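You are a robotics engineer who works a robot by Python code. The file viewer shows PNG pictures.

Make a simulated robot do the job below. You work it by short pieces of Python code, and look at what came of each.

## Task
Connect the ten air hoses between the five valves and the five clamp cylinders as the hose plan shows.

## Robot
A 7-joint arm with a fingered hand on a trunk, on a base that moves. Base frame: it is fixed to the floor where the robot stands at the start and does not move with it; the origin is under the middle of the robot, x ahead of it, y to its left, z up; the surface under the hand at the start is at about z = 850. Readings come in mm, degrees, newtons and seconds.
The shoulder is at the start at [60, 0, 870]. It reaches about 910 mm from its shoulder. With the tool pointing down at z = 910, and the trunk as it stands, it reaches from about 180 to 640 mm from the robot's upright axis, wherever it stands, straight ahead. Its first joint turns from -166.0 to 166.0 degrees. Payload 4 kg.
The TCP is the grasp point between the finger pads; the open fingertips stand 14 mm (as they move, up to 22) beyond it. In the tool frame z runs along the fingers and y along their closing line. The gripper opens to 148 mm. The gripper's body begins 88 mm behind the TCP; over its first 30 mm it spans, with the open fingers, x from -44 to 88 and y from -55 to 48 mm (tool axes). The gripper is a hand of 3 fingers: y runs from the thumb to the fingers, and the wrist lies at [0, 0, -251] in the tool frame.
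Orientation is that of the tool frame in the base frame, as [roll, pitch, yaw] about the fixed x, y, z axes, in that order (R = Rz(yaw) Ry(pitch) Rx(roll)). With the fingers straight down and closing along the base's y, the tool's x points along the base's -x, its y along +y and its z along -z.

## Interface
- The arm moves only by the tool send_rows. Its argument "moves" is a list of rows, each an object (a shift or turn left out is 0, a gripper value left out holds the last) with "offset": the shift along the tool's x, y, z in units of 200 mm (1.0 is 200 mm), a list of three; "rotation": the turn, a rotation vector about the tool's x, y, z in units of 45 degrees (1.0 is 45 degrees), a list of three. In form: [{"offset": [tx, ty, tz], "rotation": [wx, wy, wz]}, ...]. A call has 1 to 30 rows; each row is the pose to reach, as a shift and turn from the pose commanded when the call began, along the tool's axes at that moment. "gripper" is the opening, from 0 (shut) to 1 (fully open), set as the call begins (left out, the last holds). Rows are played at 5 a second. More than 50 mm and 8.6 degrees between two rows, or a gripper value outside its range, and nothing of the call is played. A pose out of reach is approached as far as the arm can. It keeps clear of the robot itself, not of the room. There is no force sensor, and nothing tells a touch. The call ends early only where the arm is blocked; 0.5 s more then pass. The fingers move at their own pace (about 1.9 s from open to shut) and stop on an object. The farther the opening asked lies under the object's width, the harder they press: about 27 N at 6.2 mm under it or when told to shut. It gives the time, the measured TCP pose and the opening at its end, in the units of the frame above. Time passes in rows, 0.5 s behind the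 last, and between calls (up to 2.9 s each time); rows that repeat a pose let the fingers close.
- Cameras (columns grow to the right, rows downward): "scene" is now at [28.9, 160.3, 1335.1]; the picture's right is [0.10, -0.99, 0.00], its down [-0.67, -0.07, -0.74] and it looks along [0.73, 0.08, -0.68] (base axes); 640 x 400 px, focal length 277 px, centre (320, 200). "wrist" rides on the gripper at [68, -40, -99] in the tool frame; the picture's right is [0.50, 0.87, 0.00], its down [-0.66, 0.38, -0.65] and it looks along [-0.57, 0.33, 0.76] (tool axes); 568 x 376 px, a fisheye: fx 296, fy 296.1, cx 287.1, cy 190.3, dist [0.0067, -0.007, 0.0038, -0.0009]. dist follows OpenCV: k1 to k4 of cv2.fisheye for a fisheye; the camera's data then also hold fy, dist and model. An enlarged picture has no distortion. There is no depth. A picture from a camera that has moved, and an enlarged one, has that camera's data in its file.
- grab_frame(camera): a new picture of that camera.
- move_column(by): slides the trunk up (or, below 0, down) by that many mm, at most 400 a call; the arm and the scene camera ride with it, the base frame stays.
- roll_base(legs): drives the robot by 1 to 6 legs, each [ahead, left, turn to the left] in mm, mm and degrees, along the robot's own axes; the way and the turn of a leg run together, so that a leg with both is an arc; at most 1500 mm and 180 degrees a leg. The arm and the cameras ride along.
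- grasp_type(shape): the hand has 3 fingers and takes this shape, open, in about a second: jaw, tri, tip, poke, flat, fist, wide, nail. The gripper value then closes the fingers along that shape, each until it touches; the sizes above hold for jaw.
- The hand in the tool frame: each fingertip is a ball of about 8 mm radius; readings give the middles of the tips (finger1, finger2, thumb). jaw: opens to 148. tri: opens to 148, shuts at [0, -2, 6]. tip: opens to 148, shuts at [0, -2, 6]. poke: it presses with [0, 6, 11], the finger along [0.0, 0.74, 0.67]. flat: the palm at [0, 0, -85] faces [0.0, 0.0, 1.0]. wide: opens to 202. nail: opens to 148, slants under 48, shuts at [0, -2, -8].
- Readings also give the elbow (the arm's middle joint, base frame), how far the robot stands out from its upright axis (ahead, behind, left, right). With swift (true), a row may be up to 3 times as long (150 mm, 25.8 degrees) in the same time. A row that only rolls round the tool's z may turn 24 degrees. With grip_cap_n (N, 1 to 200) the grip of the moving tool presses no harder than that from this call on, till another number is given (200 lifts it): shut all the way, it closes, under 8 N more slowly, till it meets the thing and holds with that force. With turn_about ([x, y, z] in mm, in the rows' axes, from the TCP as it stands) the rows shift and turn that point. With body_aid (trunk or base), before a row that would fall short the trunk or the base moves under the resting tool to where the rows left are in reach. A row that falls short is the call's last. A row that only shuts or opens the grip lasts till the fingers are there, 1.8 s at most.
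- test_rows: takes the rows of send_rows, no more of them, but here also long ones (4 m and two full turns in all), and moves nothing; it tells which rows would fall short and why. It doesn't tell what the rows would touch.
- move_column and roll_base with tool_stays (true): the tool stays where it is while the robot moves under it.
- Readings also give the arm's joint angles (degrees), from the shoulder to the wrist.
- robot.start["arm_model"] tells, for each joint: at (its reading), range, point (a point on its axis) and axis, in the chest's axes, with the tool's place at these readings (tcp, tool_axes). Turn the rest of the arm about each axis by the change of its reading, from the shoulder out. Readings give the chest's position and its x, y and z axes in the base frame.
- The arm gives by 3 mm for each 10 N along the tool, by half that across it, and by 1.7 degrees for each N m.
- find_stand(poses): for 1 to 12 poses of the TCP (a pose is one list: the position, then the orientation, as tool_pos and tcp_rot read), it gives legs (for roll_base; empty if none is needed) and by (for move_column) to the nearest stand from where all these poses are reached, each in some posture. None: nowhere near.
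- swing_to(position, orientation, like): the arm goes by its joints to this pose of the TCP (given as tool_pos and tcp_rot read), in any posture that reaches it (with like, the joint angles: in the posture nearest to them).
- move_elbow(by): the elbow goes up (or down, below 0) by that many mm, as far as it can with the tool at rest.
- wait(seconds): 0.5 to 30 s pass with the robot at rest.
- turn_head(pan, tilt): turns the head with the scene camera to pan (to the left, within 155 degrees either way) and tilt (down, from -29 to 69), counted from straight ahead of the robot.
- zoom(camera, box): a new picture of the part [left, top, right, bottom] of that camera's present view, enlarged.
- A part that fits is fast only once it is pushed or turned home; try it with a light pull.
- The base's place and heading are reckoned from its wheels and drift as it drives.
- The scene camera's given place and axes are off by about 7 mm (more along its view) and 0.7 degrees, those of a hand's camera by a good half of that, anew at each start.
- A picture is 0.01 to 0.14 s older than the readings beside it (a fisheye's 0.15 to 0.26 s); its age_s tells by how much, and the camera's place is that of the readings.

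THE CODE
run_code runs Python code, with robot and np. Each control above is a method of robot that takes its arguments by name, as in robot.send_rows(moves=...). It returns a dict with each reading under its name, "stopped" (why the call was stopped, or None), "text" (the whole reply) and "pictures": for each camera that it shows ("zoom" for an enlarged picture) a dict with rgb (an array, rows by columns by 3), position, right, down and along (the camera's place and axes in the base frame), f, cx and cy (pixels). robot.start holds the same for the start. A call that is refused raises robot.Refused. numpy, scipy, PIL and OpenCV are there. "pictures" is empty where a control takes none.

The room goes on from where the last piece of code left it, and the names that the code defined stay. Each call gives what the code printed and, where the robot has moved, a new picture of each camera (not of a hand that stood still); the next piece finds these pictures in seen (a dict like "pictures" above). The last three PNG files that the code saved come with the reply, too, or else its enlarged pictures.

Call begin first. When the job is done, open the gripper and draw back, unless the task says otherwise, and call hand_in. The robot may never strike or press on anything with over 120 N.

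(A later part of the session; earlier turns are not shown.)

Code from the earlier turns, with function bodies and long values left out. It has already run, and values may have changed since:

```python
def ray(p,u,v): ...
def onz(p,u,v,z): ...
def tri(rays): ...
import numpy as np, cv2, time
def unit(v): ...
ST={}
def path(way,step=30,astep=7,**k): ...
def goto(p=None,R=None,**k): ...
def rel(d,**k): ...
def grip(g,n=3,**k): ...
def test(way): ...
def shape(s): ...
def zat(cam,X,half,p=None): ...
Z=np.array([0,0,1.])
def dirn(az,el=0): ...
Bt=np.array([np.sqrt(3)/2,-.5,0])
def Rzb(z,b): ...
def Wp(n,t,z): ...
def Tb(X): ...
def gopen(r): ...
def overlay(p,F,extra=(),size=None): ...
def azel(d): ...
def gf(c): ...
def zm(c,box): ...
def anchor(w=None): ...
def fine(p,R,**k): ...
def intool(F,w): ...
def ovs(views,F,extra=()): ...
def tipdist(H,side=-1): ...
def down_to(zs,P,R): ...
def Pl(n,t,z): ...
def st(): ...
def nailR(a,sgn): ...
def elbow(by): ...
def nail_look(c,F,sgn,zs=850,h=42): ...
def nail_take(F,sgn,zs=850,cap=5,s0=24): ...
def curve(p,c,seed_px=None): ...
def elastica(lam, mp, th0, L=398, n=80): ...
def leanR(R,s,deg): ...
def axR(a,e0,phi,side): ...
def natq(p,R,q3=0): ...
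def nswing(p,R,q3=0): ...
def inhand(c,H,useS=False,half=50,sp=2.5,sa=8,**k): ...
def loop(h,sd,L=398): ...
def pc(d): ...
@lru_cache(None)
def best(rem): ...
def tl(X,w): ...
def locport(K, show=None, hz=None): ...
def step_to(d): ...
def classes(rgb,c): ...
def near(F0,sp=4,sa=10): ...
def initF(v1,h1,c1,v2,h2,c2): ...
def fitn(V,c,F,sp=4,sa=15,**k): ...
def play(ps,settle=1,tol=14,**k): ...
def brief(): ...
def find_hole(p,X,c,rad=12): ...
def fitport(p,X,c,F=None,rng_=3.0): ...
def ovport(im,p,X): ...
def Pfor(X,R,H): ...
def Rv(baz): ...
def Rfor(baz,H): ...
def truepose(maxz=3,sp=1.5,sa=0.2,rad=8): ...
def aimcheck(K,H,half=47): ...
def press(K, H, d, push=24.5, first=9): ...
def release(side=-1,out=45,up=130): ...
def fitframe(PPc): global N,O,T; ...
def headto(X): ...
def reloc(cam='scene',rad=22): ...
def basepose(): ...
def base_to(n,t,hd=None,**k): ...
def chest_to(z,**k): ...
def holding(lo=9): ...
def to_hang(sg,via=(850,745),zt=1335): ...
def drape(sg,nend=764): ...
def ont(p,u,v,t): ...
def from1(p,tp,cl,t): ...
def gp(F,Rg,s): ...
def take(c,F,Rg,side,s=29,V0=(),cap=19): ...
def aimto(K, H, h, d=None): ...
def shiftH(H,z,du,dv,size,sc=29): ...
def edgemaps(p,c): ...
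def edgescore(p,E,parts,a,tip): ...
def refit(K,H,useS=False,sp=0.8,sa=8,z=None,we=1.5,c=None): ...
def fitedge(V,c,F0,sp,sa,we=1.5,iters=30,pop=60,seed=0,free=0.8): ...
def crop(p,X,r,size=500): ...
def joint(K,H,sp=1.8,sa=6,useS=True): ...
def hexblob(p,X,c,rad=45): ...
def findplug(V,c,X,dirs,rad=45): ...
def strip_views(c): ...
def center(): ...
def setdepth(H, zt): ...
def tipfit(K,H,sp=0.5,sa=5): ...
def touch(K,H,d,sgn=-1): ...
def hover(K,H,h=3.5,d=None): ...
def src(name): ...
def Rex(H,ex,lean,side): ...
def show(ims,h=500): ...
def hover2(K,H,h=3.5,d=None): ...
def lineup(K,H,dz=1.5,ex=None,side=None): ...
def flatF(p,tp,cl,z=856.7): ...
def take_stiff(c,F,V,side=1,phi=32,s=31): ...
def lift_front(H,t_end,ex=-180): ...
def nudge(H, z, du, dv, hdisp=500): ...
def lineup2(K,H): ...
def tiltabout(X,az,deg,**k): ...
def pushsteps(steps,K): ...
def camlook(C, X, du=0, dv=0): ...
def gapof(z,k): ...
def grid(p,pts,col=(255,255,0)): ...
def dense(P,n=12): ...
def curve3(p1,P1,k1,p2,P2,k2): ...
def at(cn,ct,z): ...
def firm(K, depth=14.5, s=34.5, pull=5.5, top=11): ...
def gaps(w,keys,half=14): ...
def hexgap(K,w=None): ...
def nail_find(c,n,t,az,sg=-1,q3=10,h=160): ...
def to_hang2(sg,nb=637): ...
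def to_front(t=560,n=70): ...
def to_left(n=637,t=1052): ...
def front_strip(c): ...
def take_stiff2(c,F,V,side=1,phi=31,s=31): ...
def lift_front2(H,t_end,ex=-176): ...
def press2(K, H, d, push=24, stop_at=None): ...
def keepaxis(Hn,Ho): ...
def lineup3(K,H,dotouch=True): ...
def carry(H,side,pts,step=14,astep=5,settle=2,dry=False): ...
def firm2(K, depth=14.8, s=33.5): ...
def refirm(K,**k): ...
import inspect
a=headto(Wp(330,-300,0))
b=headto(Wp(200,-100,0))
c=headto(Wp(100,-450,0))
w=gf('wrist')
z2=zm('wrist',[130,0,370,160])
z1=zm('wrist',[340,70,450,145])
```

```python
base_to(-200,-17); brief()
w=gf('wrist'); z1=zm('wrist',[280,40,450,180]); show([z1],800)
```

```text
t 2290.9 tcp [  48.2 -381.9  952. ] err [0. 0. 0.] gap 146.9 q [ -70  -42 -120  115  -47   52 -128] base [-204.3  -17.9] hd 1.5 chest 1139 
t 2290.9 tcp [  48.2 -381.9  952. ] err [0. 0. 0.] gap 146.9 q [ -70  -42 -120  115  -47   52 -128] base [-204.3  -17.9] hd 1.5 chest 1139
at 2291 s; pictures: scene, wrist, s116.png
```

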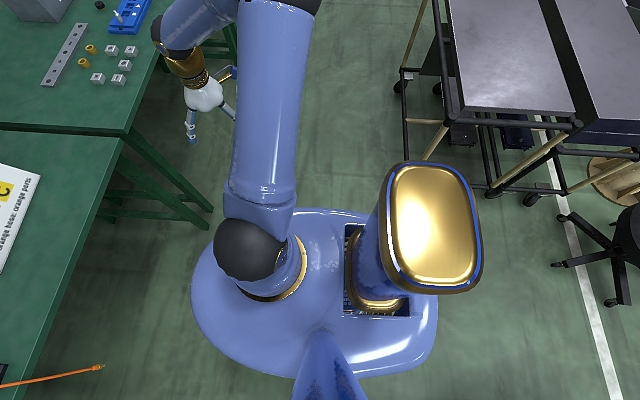

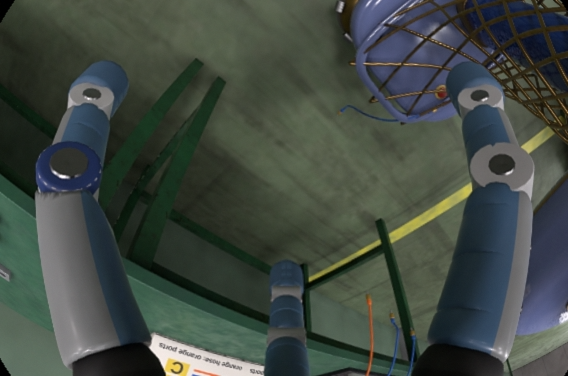

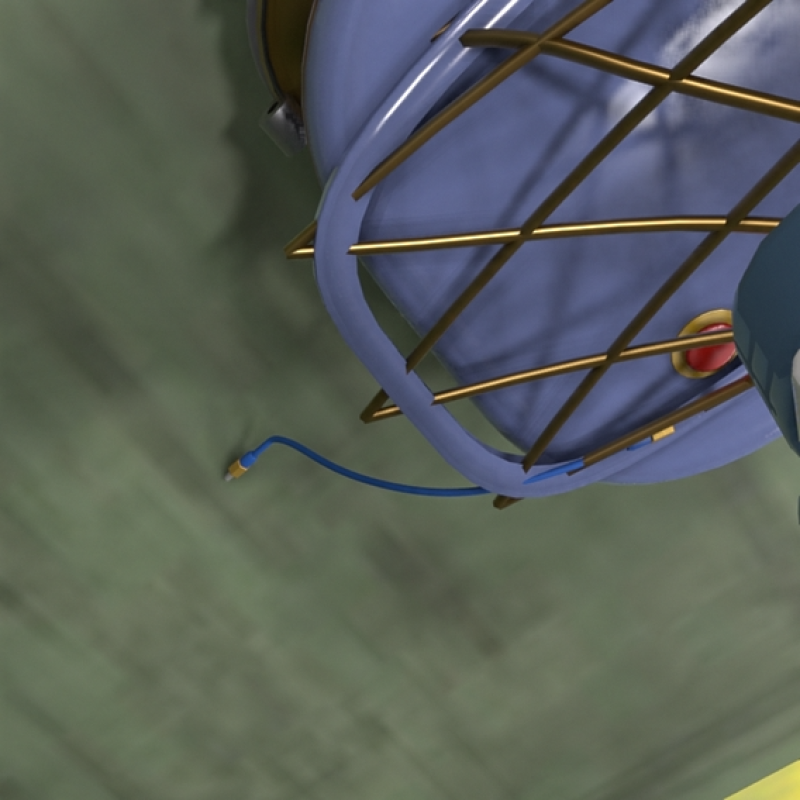

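```python
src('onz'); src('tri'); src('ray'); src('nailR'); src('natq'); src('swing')
s=z1['rgb'].shape; print(s)
sc=s[0]/800
P=onz(z1,226*sc,478*sc,6); print(Tb(P), Tb(P)[:2]-basepose()[:2])
P=onz(z1,256*sc,454*sc,6); print(Tb(P), Tb(P)[:2]-basepose()[:2])
print(robot.start['arm_model'])
```

```text
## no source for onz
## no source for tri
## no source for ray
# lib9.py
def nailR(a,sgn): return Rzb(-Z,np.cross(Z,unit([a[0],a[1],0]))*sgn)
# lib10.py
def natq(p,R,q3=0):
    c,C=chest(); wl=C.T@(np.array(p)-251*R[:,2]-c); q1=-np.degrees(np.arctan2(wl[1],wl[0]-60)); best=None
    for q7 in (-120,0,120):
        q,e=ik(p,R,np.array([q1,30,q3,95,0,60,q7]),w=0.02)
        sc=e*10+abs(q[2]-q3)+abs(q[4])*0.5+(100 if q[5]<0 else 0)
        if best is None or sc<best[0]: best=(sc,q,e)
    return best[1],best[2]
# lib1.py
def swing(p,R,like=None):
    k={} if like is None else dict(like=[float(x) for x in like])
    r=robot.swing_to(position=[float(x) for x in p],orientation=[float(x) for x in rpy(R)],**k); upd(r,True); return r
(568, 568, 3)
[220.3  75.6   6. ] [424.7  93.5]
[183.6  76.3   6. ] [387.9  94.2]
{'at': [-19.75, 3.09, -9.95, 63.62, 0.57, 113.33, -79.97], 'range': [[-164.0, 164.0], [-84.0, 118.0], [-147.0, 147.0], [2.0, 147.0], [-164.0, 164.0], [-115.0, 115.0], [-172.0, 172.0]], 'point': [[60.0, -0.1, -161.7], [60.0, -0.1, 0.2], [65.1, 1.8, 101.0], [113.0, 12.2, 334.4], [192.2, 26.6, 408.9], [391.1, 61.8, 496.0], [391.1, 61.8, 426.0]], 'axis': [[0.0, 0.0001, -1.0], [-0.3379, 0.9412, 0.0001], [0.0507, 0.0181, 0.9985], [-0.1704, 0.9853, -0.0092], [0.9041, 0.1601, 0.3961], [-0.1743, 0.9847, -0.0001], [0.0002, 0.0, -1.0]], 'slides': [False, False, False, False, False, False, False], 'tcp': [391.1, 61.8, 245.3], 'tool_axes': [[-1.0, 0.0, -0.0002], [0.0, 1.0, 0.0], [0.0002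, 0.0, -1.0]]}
at 2291 s; pictures: none, as the robot has not moved
```

```python
b=basepose()
goto(Wp(48,-382,1080),step=40)
nswing(Wp(b[0]+420,b[1]+60,1000),Rv(150),q3=0)
w=gf('wrist'); show([w],700)
```

```text
like [ -4.9  13.6   3.4 122.5  -1.2  44.  -19.8] 0.0
t 2295.7 tcp [216.8  41.7 999.7] err [0. 0. 0.] gap 146.9 q [ -6  13   3 123  -1  44 -20] base [-204.  -19.] hd 1.0 chest 1139
at 2296 s; pictures: scene, wrist, s117.png
```

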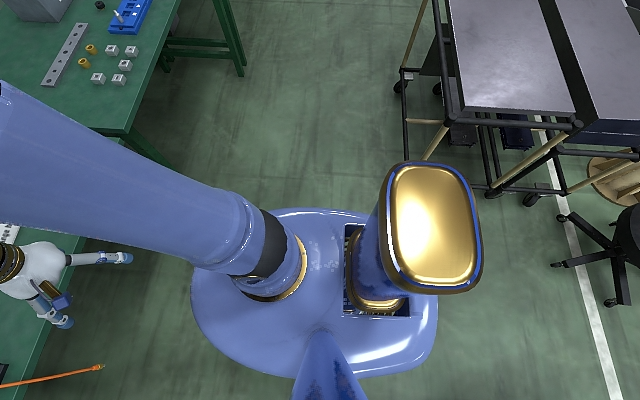

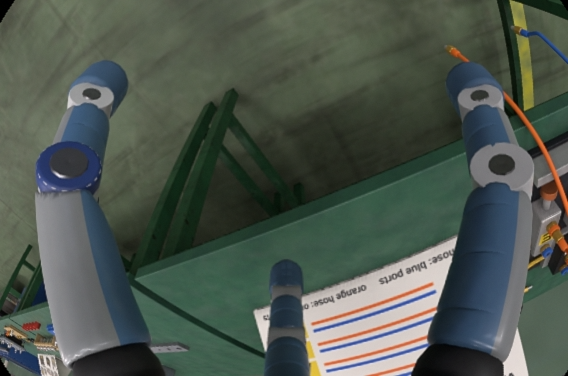

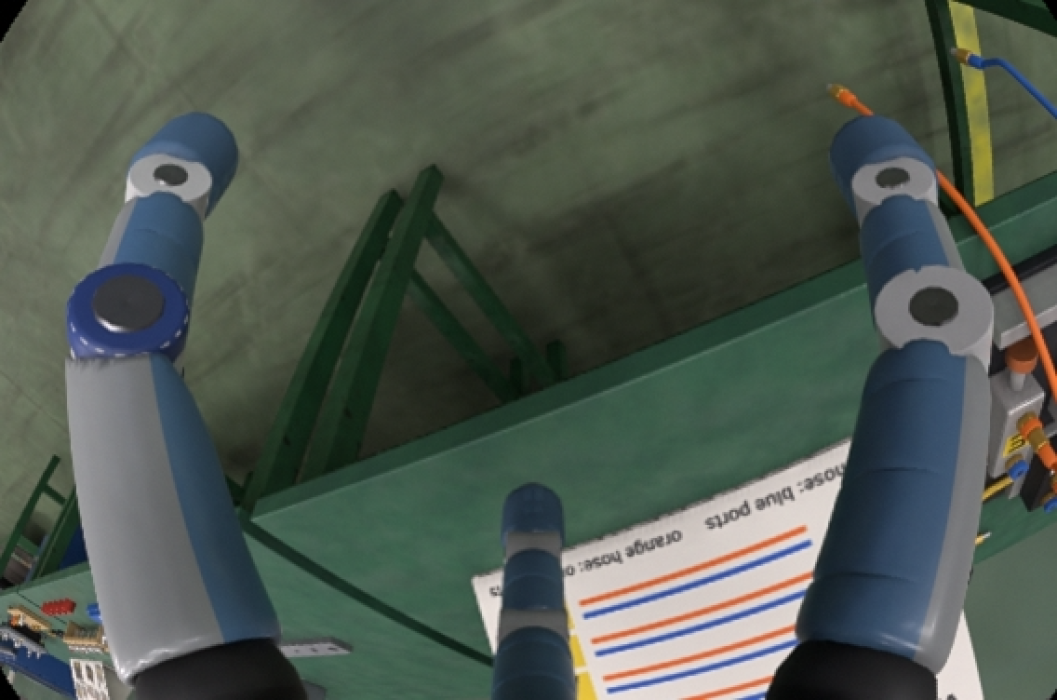

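```python
goto(Wp(b[0]+420,b[1]+60,1000),Rv(90)); goto(Wp(b[0]+420,b[1]+60,1000),Rv(30))
chest_to(850); brief()
w=anchor(); z2=zat('wrist',Wp(b[0]+320,b[1]+94,120),260,w); show([w,z2],700)
```

```text
t 2304.6 tcp [215.7  42.9 711.7] err [0. 0. 0.] gap 146.9 q [-22  14 -15 123   5  44  95] base [-204.  -19.] hd 1.0 chest 849 
Traceback (most recent call last):
  File "code235", line 3, in <module>
    w=anchor(); z2=zat('wrist',Wp(b[0]+320,b[1]+94,120),260,w); show([w,z2],700)
                   ~~~^^^^^^^^^^^^^^^^^^^^^^^^^^^^^^^^^^^^^^^^
Refused: -144 is not a number from 0 to 376
at 2305 s; pictures: scene, wrist
```

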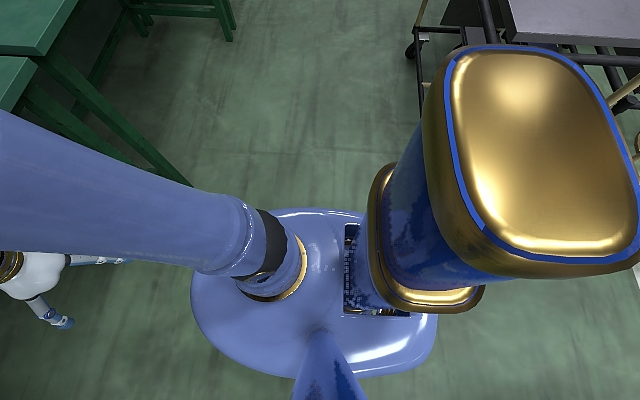

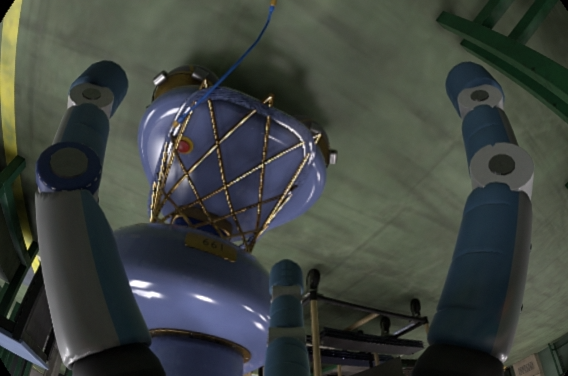

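```python
z2=zm('wrist',[140,0,300,160]); show([z2],900)
print(z2['rgb'].shape)
```

```text
(568, 568, 3)
at 2305 s; pictures: s118.png
```

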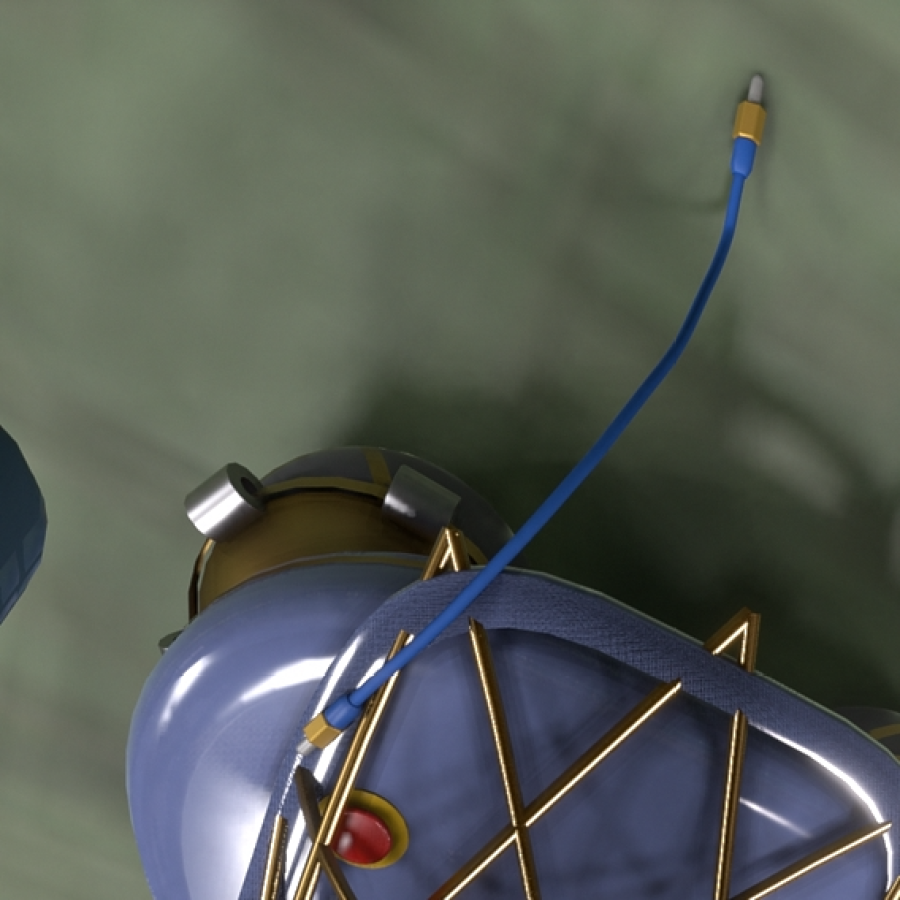

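```python
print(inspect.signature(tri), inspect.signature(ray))
s1=568/800; s2=568/900
def T2(pa,ua,pb,ub):
    A=np.zeros((3,3)); bb=np.zeros(3); L=[]
    for p,u in ((pa,ua),(pb,ub)):
        d=ray(p,*u); 
        if isinstance(d,tuple): o,d=d
        else: o=np.array(p['position'])
        d=unit(d); M=np.eye(3)-np.outer(d,d); A+=M; bb+=M@o; L.append((o,M))
    X=np.linalg.solve(A,bb); return X,[float(np.linalg.norm(M@(X-o)).round(1)) for o,M in L]
for nm,ua,ub in [('up hex',(663,432),(320,731)),('low tip',(226,478),(758,77)),('low hex',(237,468),(750,122)),('low boot end',(256,454),(741,175))]:
    X,e=T2(z1,np.array(ua)*s1,z2,np.array(ub)*s2); print(nm,Tb(X),Tb(X)[:2]-b[:2],e)
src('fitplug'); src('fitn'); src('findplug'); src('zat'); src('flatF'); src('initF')
```

```text
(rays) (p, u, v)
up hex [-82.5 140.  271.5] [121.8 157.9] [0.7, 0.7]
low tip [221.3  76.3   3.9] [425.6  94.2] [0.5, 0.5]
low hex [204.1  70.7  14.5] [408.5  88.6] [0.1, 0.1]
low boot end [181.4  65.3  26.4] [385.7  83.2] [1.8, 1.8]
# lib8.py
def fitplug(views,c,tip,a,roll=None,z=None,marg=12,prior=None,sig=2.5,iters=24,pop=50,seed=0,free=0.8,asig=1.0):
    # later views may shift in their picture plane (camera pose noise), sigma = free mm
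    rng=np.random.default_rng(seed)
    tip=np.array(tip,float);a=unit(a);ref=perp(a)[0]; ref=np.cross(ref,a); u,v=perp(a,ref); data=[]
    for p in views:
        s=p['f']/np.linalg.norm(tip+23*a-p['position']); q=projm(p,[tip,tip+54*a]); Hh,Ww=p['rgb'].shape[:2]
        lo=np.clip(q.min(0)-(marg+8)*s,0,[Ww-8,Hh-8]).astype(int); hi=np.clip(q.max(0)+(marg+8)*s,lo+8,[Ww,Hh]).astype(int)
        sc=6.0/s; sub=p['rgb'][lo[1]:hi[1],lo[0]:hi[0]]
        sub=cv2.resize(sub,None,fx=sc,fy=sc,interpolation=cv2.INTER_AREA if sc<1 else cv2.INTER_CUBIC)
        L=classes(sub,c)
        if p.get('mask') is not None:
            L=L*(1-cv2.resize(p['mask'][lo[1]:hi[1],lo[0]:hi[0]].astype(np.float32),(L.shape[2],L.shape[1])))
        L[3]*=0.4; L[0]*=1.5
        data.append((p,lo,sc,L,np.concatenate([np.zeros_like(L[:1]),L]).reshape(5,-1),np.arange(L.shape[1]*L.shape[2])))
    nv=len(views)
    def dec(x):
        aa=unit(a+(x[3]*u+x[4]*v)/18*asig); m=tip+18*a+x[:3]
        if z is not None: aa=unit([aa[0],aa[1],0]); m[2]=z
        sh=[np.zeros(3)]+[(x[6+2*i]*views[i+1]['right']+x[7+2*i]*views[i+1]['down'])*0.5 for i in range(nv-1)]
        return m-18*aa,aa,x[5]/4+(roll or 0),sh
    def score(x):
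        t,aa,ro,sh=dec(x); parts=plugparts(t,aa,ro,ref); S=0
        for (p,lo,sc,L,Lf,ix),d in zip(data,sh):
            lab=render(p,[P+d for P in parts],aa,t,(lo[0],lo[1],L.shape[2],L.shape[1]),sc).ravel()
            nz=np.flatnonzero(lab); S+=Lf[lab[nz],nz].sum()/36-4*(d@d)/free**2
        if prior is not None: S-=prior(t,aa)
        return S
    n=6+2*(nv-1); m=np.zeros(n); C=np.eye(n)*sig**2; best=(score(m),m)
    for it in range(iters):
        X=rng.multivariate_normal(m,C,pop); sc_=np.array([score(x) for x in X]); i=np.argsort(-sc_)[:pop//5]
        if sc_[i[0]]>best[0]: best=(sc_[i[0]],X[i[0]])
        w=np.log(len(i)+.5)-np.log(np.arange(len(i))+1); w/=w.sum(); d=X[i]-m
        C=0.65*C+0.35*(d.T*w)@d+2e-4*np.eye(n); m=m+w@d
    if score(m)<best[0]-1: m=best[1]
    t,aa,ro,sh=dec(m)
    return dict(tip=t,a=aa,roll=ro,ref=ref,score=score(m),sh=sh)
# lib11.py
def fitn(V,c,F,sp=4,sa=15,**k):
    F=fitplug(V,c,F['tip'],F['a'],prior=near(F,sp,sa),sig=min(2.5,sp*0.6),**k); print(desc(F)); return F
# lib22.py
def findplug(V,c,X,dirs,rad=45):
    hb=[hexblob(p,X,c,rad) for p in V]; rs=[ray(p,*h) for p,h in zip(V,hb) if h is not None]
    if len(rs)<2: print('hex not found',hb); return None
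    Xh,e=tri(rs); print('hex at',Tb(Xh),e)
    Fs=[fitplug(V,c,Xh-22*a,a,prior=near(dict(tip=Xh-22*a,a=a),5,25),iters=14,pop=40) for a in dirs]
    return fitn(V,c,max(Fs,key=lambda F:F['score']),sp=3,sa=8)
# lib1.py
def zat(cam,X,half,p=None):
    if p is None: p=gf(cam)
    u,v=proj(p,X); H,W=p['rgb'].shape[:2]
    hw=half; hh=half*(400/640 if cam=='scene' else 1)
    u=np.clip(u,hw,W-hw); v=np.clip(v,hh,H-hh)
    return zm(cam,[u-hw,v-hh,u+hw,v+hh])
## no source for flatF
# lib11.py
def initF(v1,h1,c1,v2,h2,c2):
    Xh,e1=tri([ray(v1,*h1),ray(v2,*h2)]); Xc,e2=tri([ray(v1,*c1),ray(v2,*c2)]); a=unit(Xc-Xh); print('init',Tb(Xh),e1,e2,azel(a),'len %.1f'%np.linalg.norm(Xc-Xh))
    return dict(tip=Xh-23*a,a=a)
at 2305 s; pictures: none, as the robot has not moved
```

```python
shape('nail'); grip(gopen(22),grip_cap_n=5)
F=dict(tip=Wp(221.3,76.3,4),a=dirn(195,29))
sg=1
Rn=nailR(F['a'],sg)
chest_to(640); brief()
X=F['tip']+23*F['a']
nswing(X+330*Z+22*Rn@Bt,Rn,q3=0)
goto(X+170*Z+22*Rn@Bt,Rn,settle=2); w=anchor(); v1=zat('wrist',X,50,w); brief()
show([w,v1],600)
```

```text
t 2311.5 tcp [213.6  42.6 500.2] err [0. 0. 0.] gap 28.6 q [-22  14 -15 123   5  44  95] base [-204.  -19.] hd 1.0 chest 643 
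like [  -2.9   36.3    7.5  126.8  -14.8   17.7 -140.8] 0.0
t 2315.7 tcp [207.3  50.4 345.3] err [0. 0. 0.] gap 28.6 q [   0   36   10  127  -19   18 -137] base [-204.  -19.] hd 1.0 chest 641 
t 2317.4 tcp [206.8  49.2 183.6] err [0.  0.4 0.2] gap 28.6 q [ -10   64    0  116  -24    1 -130] base [-204.  -19.] hd 1.0 chest 641
at 2317 s; pictures: scene, wrist, s119.png
```

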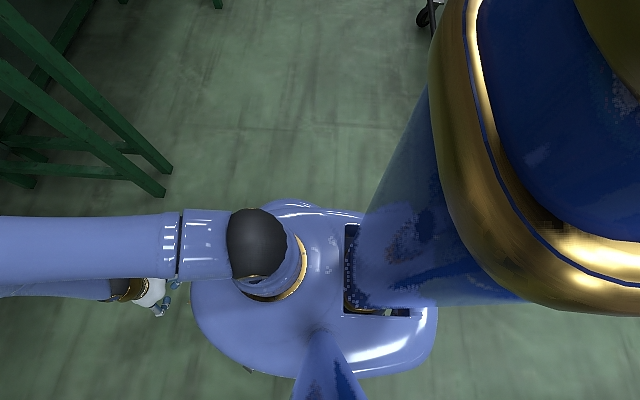

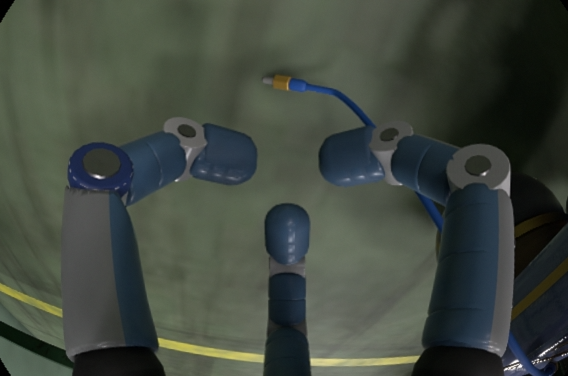

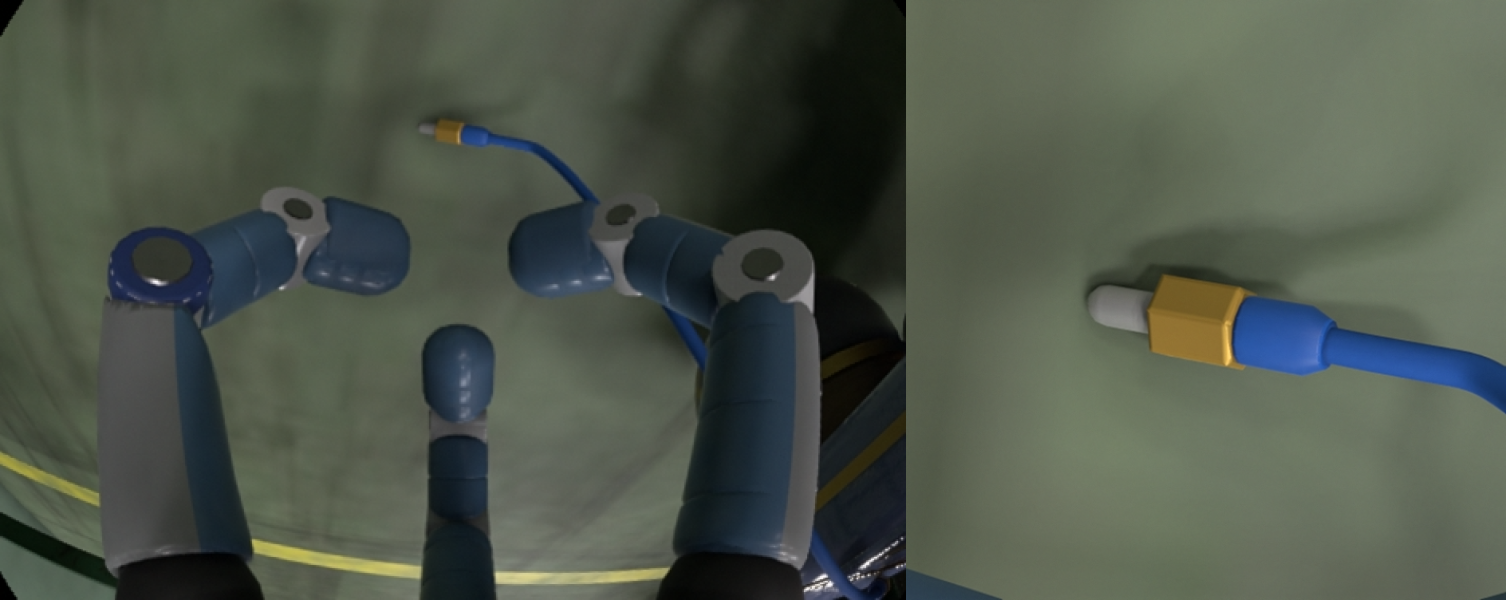

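```python
def nailR3(a,sg,k=1.0):
    az,el=azel(a); a2=dirn(az,el*k); bb=unit(np.cross(Z,a2))*sg
    z=-unit(Z-a2*(Z@a2)); return Rzb(z,bb)
Rt=nailR3(F['a'],sg,0.8)
print(test([(X-60*Rt[:,2]+22*Rt@Bt,Rt),(X+8*Rt[:,2]+5*Rt@Bt,Rt)]))
goto(X-70*Rt[:,2]+22*Rt@Bt,Rt,step=15,settle=2); w=anchor(); v2=zat('wrist',X,55,w); brief()
F=fitn([v2,v1],'b',F,sp=4,sa=10)
print(Tb(F['tip']),azel(F['a']))
show([overlay(v1,F),overlay(v2,F),w],500)
```

```text
every row is in reach
fingertips at the last pose, as now bent (base frame): [[156.0, 99.0, 25.0], [156.0, 136.0, 17.0], [187.0, 116.0, 9.0]]
t 2319.5 tcp [234.3  56.4  80.9] err [-1.5  1.5  0.1] gap 28.6 q [  -4   91    9   69  -18   45 -142] base [-204.  -19.] hd 1.0 chest 640 
tip [222.1  77.4   1.8] hosedir az,el [-163.9   27.7] score 1020
[222.1  77.4   1.8] [-163.9   27.7]
at 2320 s; pictures: scene, wrist, s120.png
```

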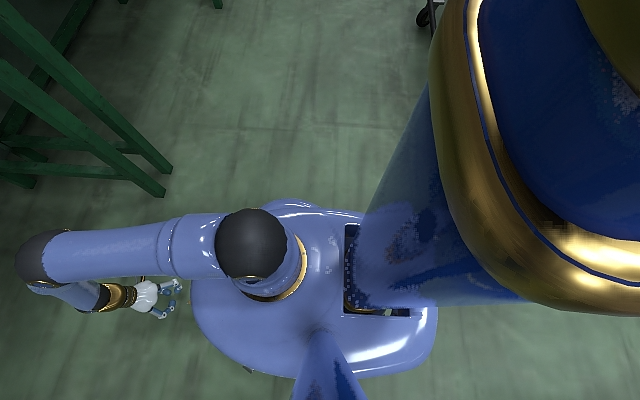

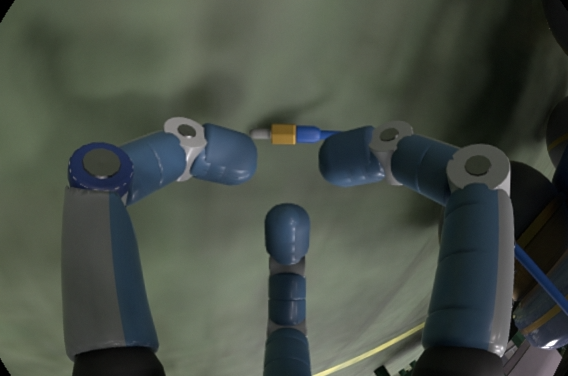

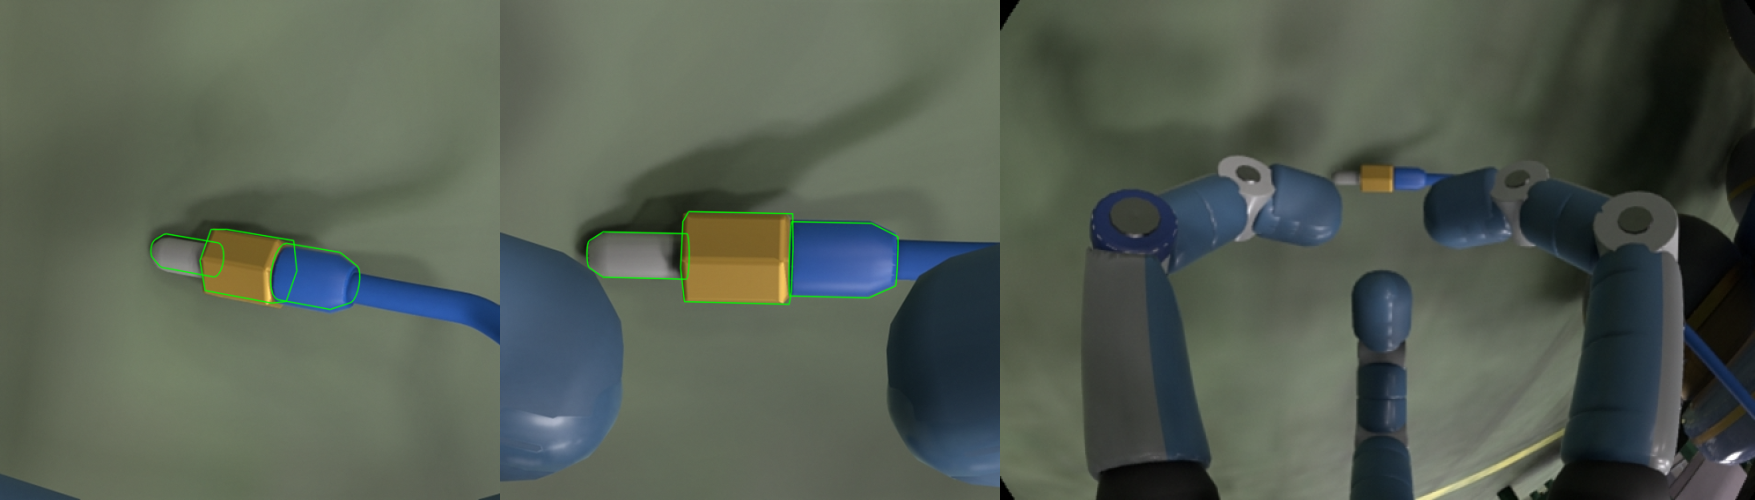

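```python
X=F['tip']+25*F['a']; Rt=nailR3(F['a'],sg,0.9); zt=Rt[:,2]
P=X+5*Rt@Bt
goto(P-20*zt,Rt,step=10,settle=2); anchor()
goto(P-4*zt,Rt,step=6,settle=2); w=anchor(); i0=zat('wrist',X,55,w)
goto(P+7*zt,Rt,step=4,settle=2); st()
grip(0,6,grip_cap_n=5); rel([0,0,24],step=8); w=st(); brief()
i1=zat('wrist',w['toolp']+10*Z,55,w); show([i0,i1],600)
```

```text
gap 27.5 r [23.2 22.6 21. ] z [-7.8 -8.  -9.1] tcp [201.   65.8   9.3] err [1.6 0.2 2.3]
gap 10.8 r [13.4 16.  12.7] z [-7.4 -7.3 -8.8] tcp [199.3  64.7  29.4] err [-0.1 -1.  -1.6]
t 2326.9 tcp [198.5  65.7  30.4] err [-0.9  0.  -0.6] gap 10.8 q [  -6   98   10   65  -19   43 -141] base [-204.  -19.] hd 1.0 chest 640
at 2327 s; pictures: scene, wrist, s121.png
```

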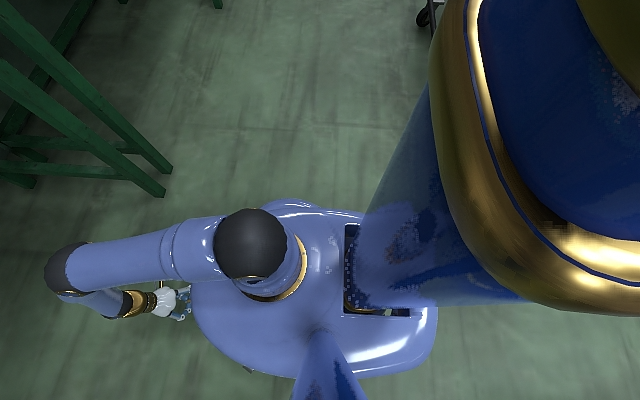

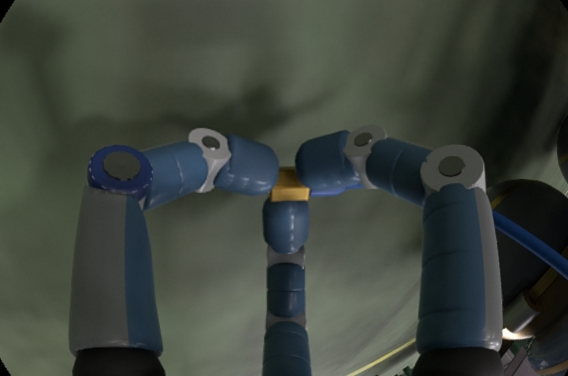

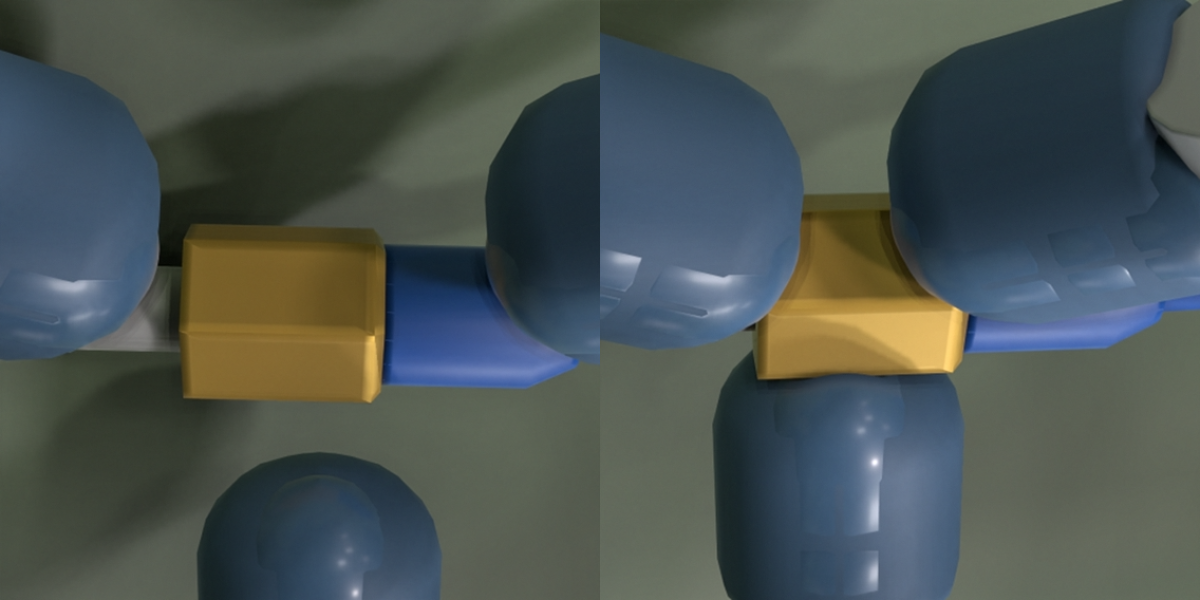

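```python
holding(); grip(0,3,grip_cap_n=9); print(ST['r']['finger_gap'])
Rs=nailR(dirn(190),sg)
way=[(Wp(260,65,110),nailR3(F['a'],sg,0.5)),(Wp(335,60,250),Rs),(Wp(340,60,330),Rs)]
print(test(way))
path(way,step=12,astep=4,settle=2); holding(); brief()
a=headto(Wp(250,80,200)); w=gf('wrist'); show([a,w],600)
```

```text
10.9
every row is in reach
fingertips at the last pose, as now bent (base frame): [[290.0, 135.0, 338.0], [291.0, 161.0, 338.0], [310.0, 146.0, 340.0]]
t 2334.6 tcp [337.8  58.7 330.7] err [-2.2 -1.3  0.7] gap 10.8 q [   1   50   12   97  -17   34 -137] base [-204.  -19.] hd 1.0 chest 640
at 2337 s; pictures: scene, wrist, s122.png
```

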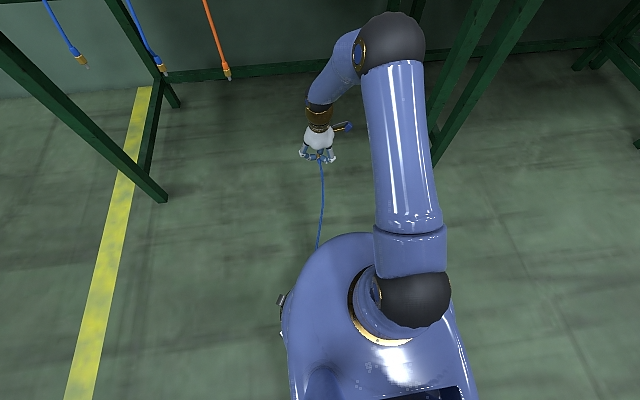

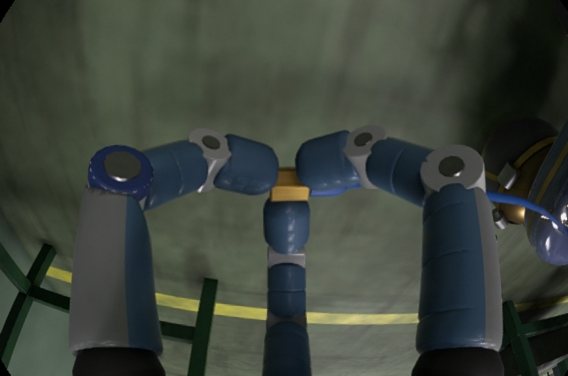

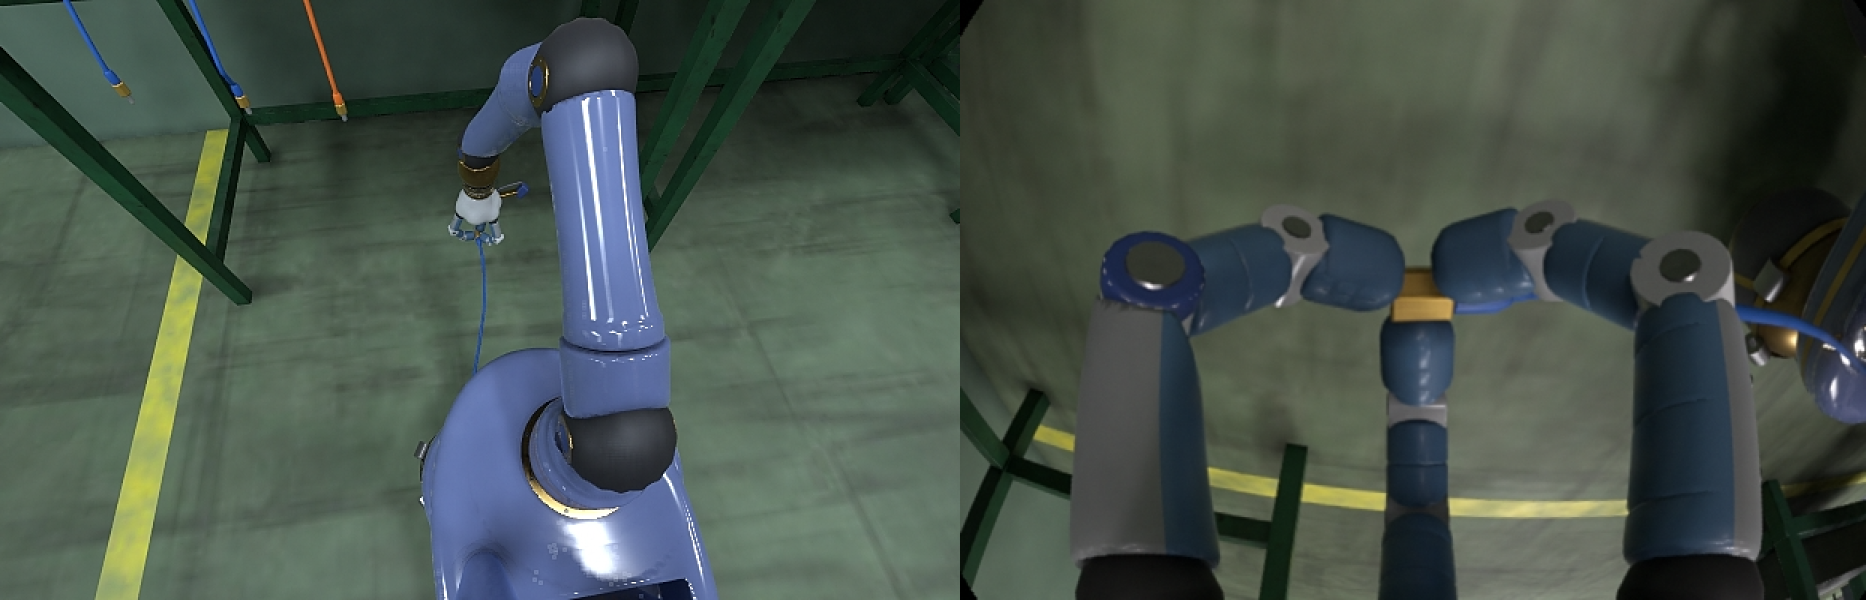

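```python
base_to(-290,-19,tool_stays=True); holding(); brief()
goto(Wp(285,60,400),Rs,step=14); holding()
chest_to(840); holding(); brief()
a=headto(Wp(200,60,300)); w=gf('wrist'); show([a,w],600)
```

```text
t 2338.8 tcp [335.2  58.3 330.4] err [0. 0. 0.] gap 10.8 q [   1   61   13   73  -15   48 -143] base [-294.9  -19. ] hd 1.4 chest 640 
t 2338.8 tcp [335.2  58.3 330.4] err [0. 0. 0.] gap 10.8 q [   1   61   13   73  -15   48 -143] base [-294.9  -19. ] hd 1.4 chest 640 
t 2344.6 tcp [286.1  59.7 600.5] err [0. 0. 0.] gap 10.3 q [   2   47   14   88  -14   48 -141] base [-294.9  -18.9] hd 1.4 chest 838
at 2348 s; pictures: scene, wrist, s123.png
```

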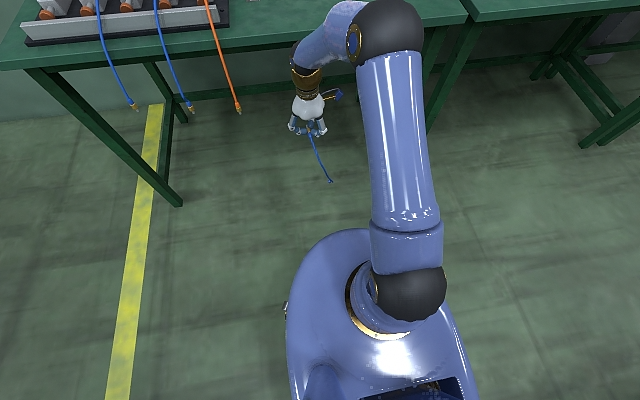

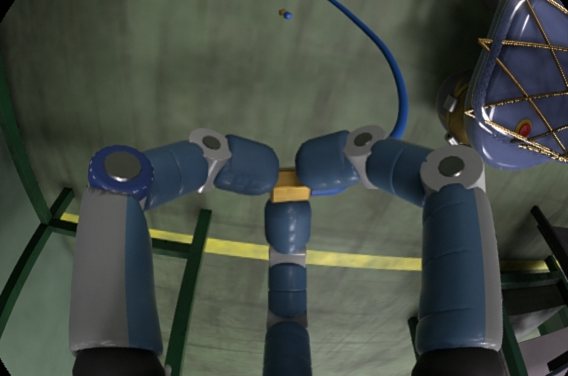

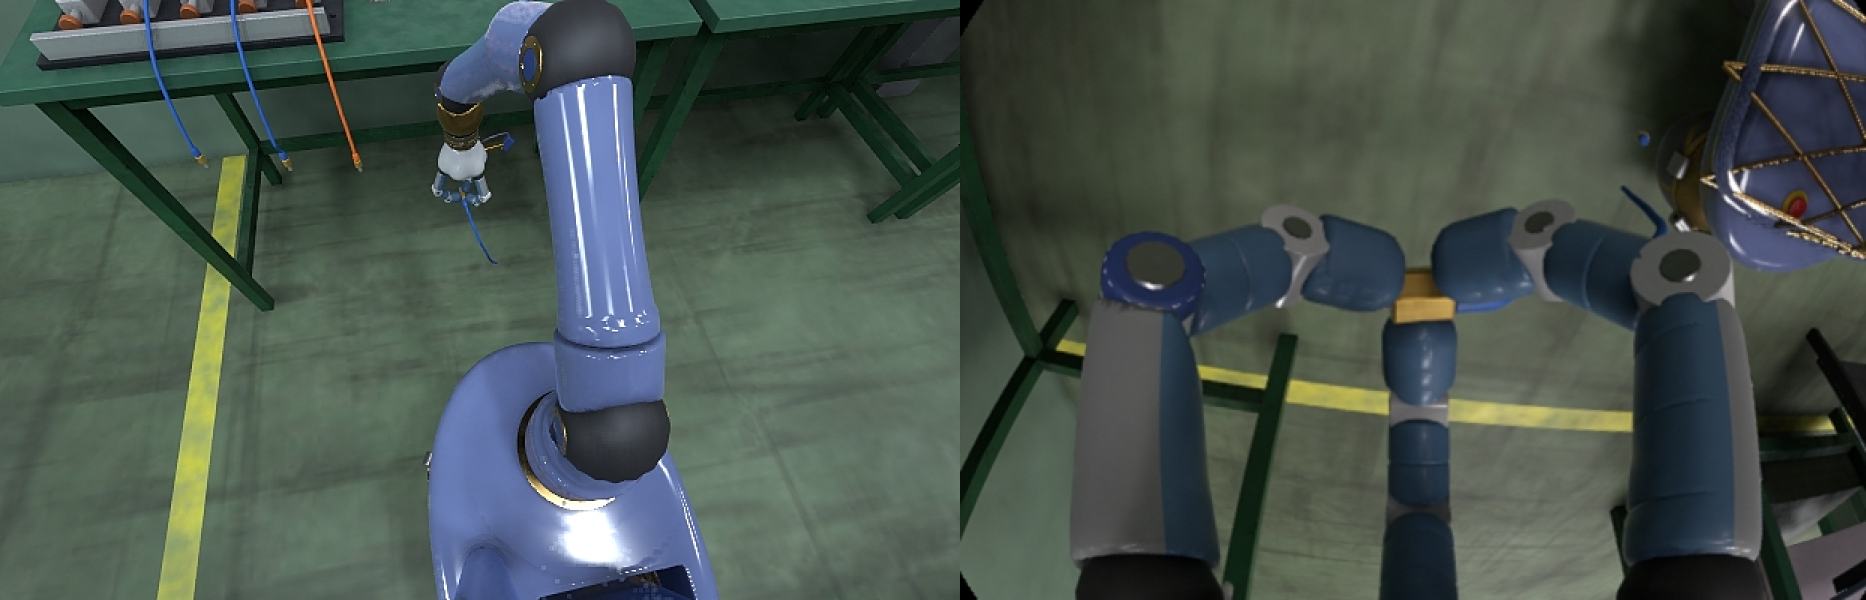

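```python
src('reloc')
robot.wait(seconds=6); st()
goto(Wp(200,20,620),Rs,step=12); holding()
chest_to(1120); holding()
Rs=nailR(dirn(180),sg)
path([(Wp(180,-60,1100),Rs),(Wp(180,-100,1260),Rs)],step=14,astep=4,settle=2); holding(); brief()
base_to(-100,-19); holding()
print(reloc()); brief()
```

```text
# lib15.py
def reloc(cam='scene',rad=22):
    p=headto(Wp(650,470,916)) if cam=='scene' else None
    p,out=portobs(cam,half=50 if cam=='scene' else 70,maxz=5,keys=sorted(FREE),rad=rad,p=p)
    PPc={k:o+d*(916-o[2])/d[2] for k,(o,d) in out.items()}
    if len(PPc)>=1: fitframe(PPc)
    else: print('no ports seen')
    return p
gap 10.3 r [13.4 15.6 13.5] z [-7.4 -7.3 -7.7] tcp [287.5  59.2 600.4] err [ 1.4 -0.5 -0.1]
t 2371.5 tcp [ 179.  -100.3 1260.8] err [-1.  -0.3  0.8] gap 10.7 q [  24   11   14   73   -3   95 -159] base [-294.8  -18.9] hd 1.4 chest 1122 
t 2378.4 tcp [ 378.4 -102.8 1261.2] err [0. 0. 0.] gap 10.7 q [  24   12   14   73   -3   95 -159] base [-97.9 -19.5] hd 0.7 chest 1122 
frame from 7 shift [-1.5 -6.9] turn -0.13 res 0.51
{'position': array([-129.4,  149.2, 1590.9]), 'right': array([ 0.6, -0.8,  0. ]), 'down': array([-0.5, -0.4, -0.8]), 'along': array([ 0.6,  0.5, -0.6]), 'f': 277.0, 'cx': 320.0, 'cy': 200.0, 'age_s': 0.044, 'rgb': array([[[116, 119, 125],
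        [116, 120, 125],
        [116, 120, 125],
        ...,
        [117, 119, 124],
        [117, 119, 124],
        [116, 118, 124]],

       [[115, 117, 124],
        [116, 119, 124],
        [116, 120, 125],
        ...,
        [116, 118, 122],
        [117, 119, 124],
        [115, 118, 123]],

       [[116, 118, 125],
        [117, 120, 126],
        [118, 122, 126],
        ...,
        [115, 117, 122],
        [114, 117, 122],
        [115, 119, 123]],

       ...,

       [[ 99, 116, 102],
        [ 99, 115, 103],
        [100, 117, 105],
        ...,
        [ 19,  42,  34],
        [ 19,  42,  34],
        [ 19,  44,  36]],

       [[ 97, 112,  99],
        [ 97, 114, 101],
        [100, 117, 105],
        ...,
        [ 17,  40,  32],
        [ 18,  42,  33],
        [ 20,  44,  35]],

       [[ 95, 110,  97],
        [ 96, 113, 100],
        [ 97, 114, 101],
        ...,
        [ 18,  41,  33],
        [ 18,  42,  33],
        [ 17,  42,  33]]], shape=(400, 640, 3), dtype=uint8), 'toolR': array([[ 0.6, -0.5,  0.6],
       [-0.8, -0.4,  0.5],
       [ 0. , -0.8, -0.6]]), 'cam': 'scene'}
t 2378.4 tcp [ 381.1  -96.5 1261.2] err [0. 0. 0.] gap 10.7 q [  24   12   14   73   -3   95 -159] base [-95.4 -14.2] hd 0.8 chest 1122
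at 2383 s; pictures: scene, wrist, 3282_zoom.png, 3283_zoom.png, 3284_zoom.png
```

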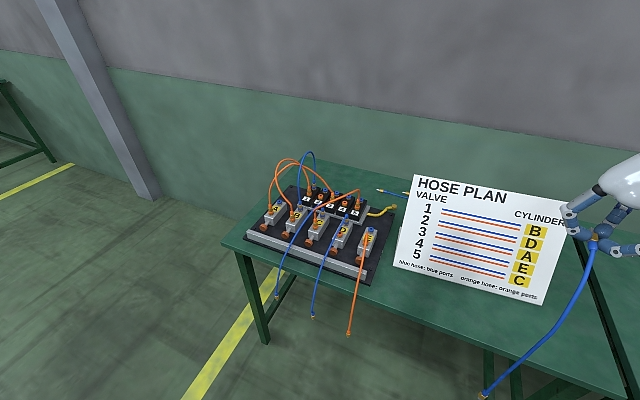

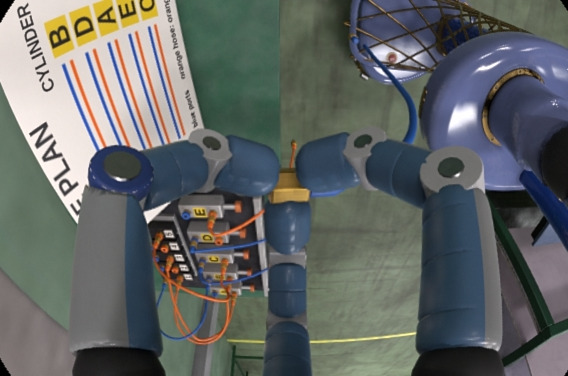

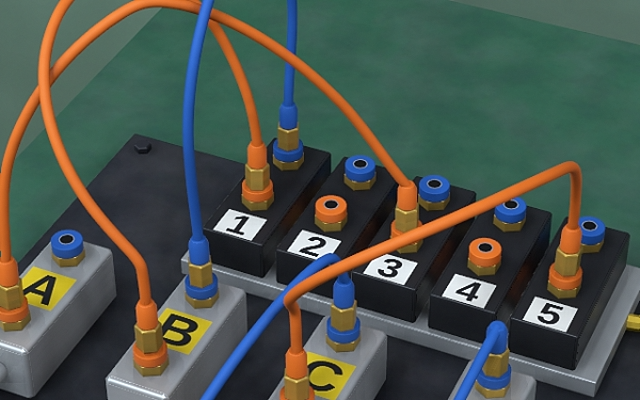

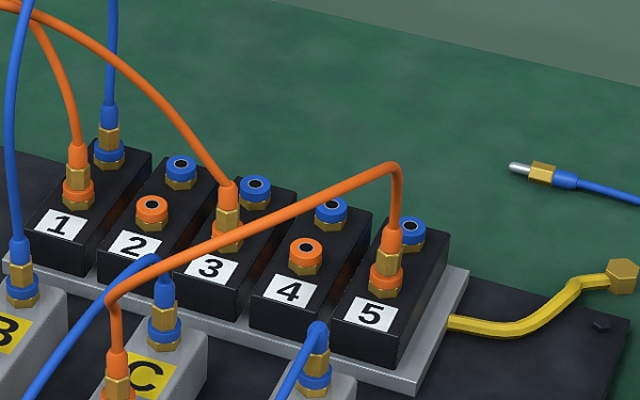

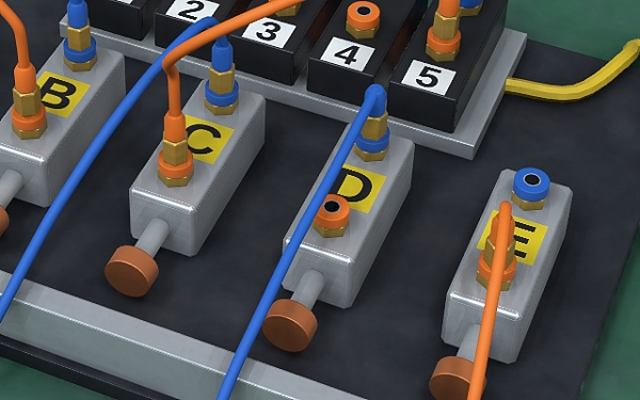

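```python
goto(Wp(381,-24,1262),Rs,step=12); holding()
base_to(-95,-290); holding()
goto(Wp(440,-305,1262),Rs,step=10,settle=3); robot.wait(seconds=5); st(); holding(); brief()
a=headto(Wp(400,-300,900)); w=gf('wrist'); show([a,w],600)
```

```text
t 2390.9 tcp [ 381.3 -303.9 1263.3] err [0. 0. 0.] gap 10.7 q [  17   10   18   75   -3   95 -149] base [ -92.4 -293.8] hd 0.9 chest 1121 
gap 10.7 r [12.4 15.4 13.2] z [-6.9 -7.4 -8.4] tcp [ 439.2 -304.1 1262.9] err [-0.8  0.9  0.9]
t 2393.4 tcp [ 438.6 -302.7 1263.2] err [-1.4  2.3  1.2] gap 10.7 q [  13   22   18   58   -6  100 -147] base [ -92.4 -293.5] hd 0.9 chest 1122
at 2400 s; pictures: scene, wrist, s124.png
```

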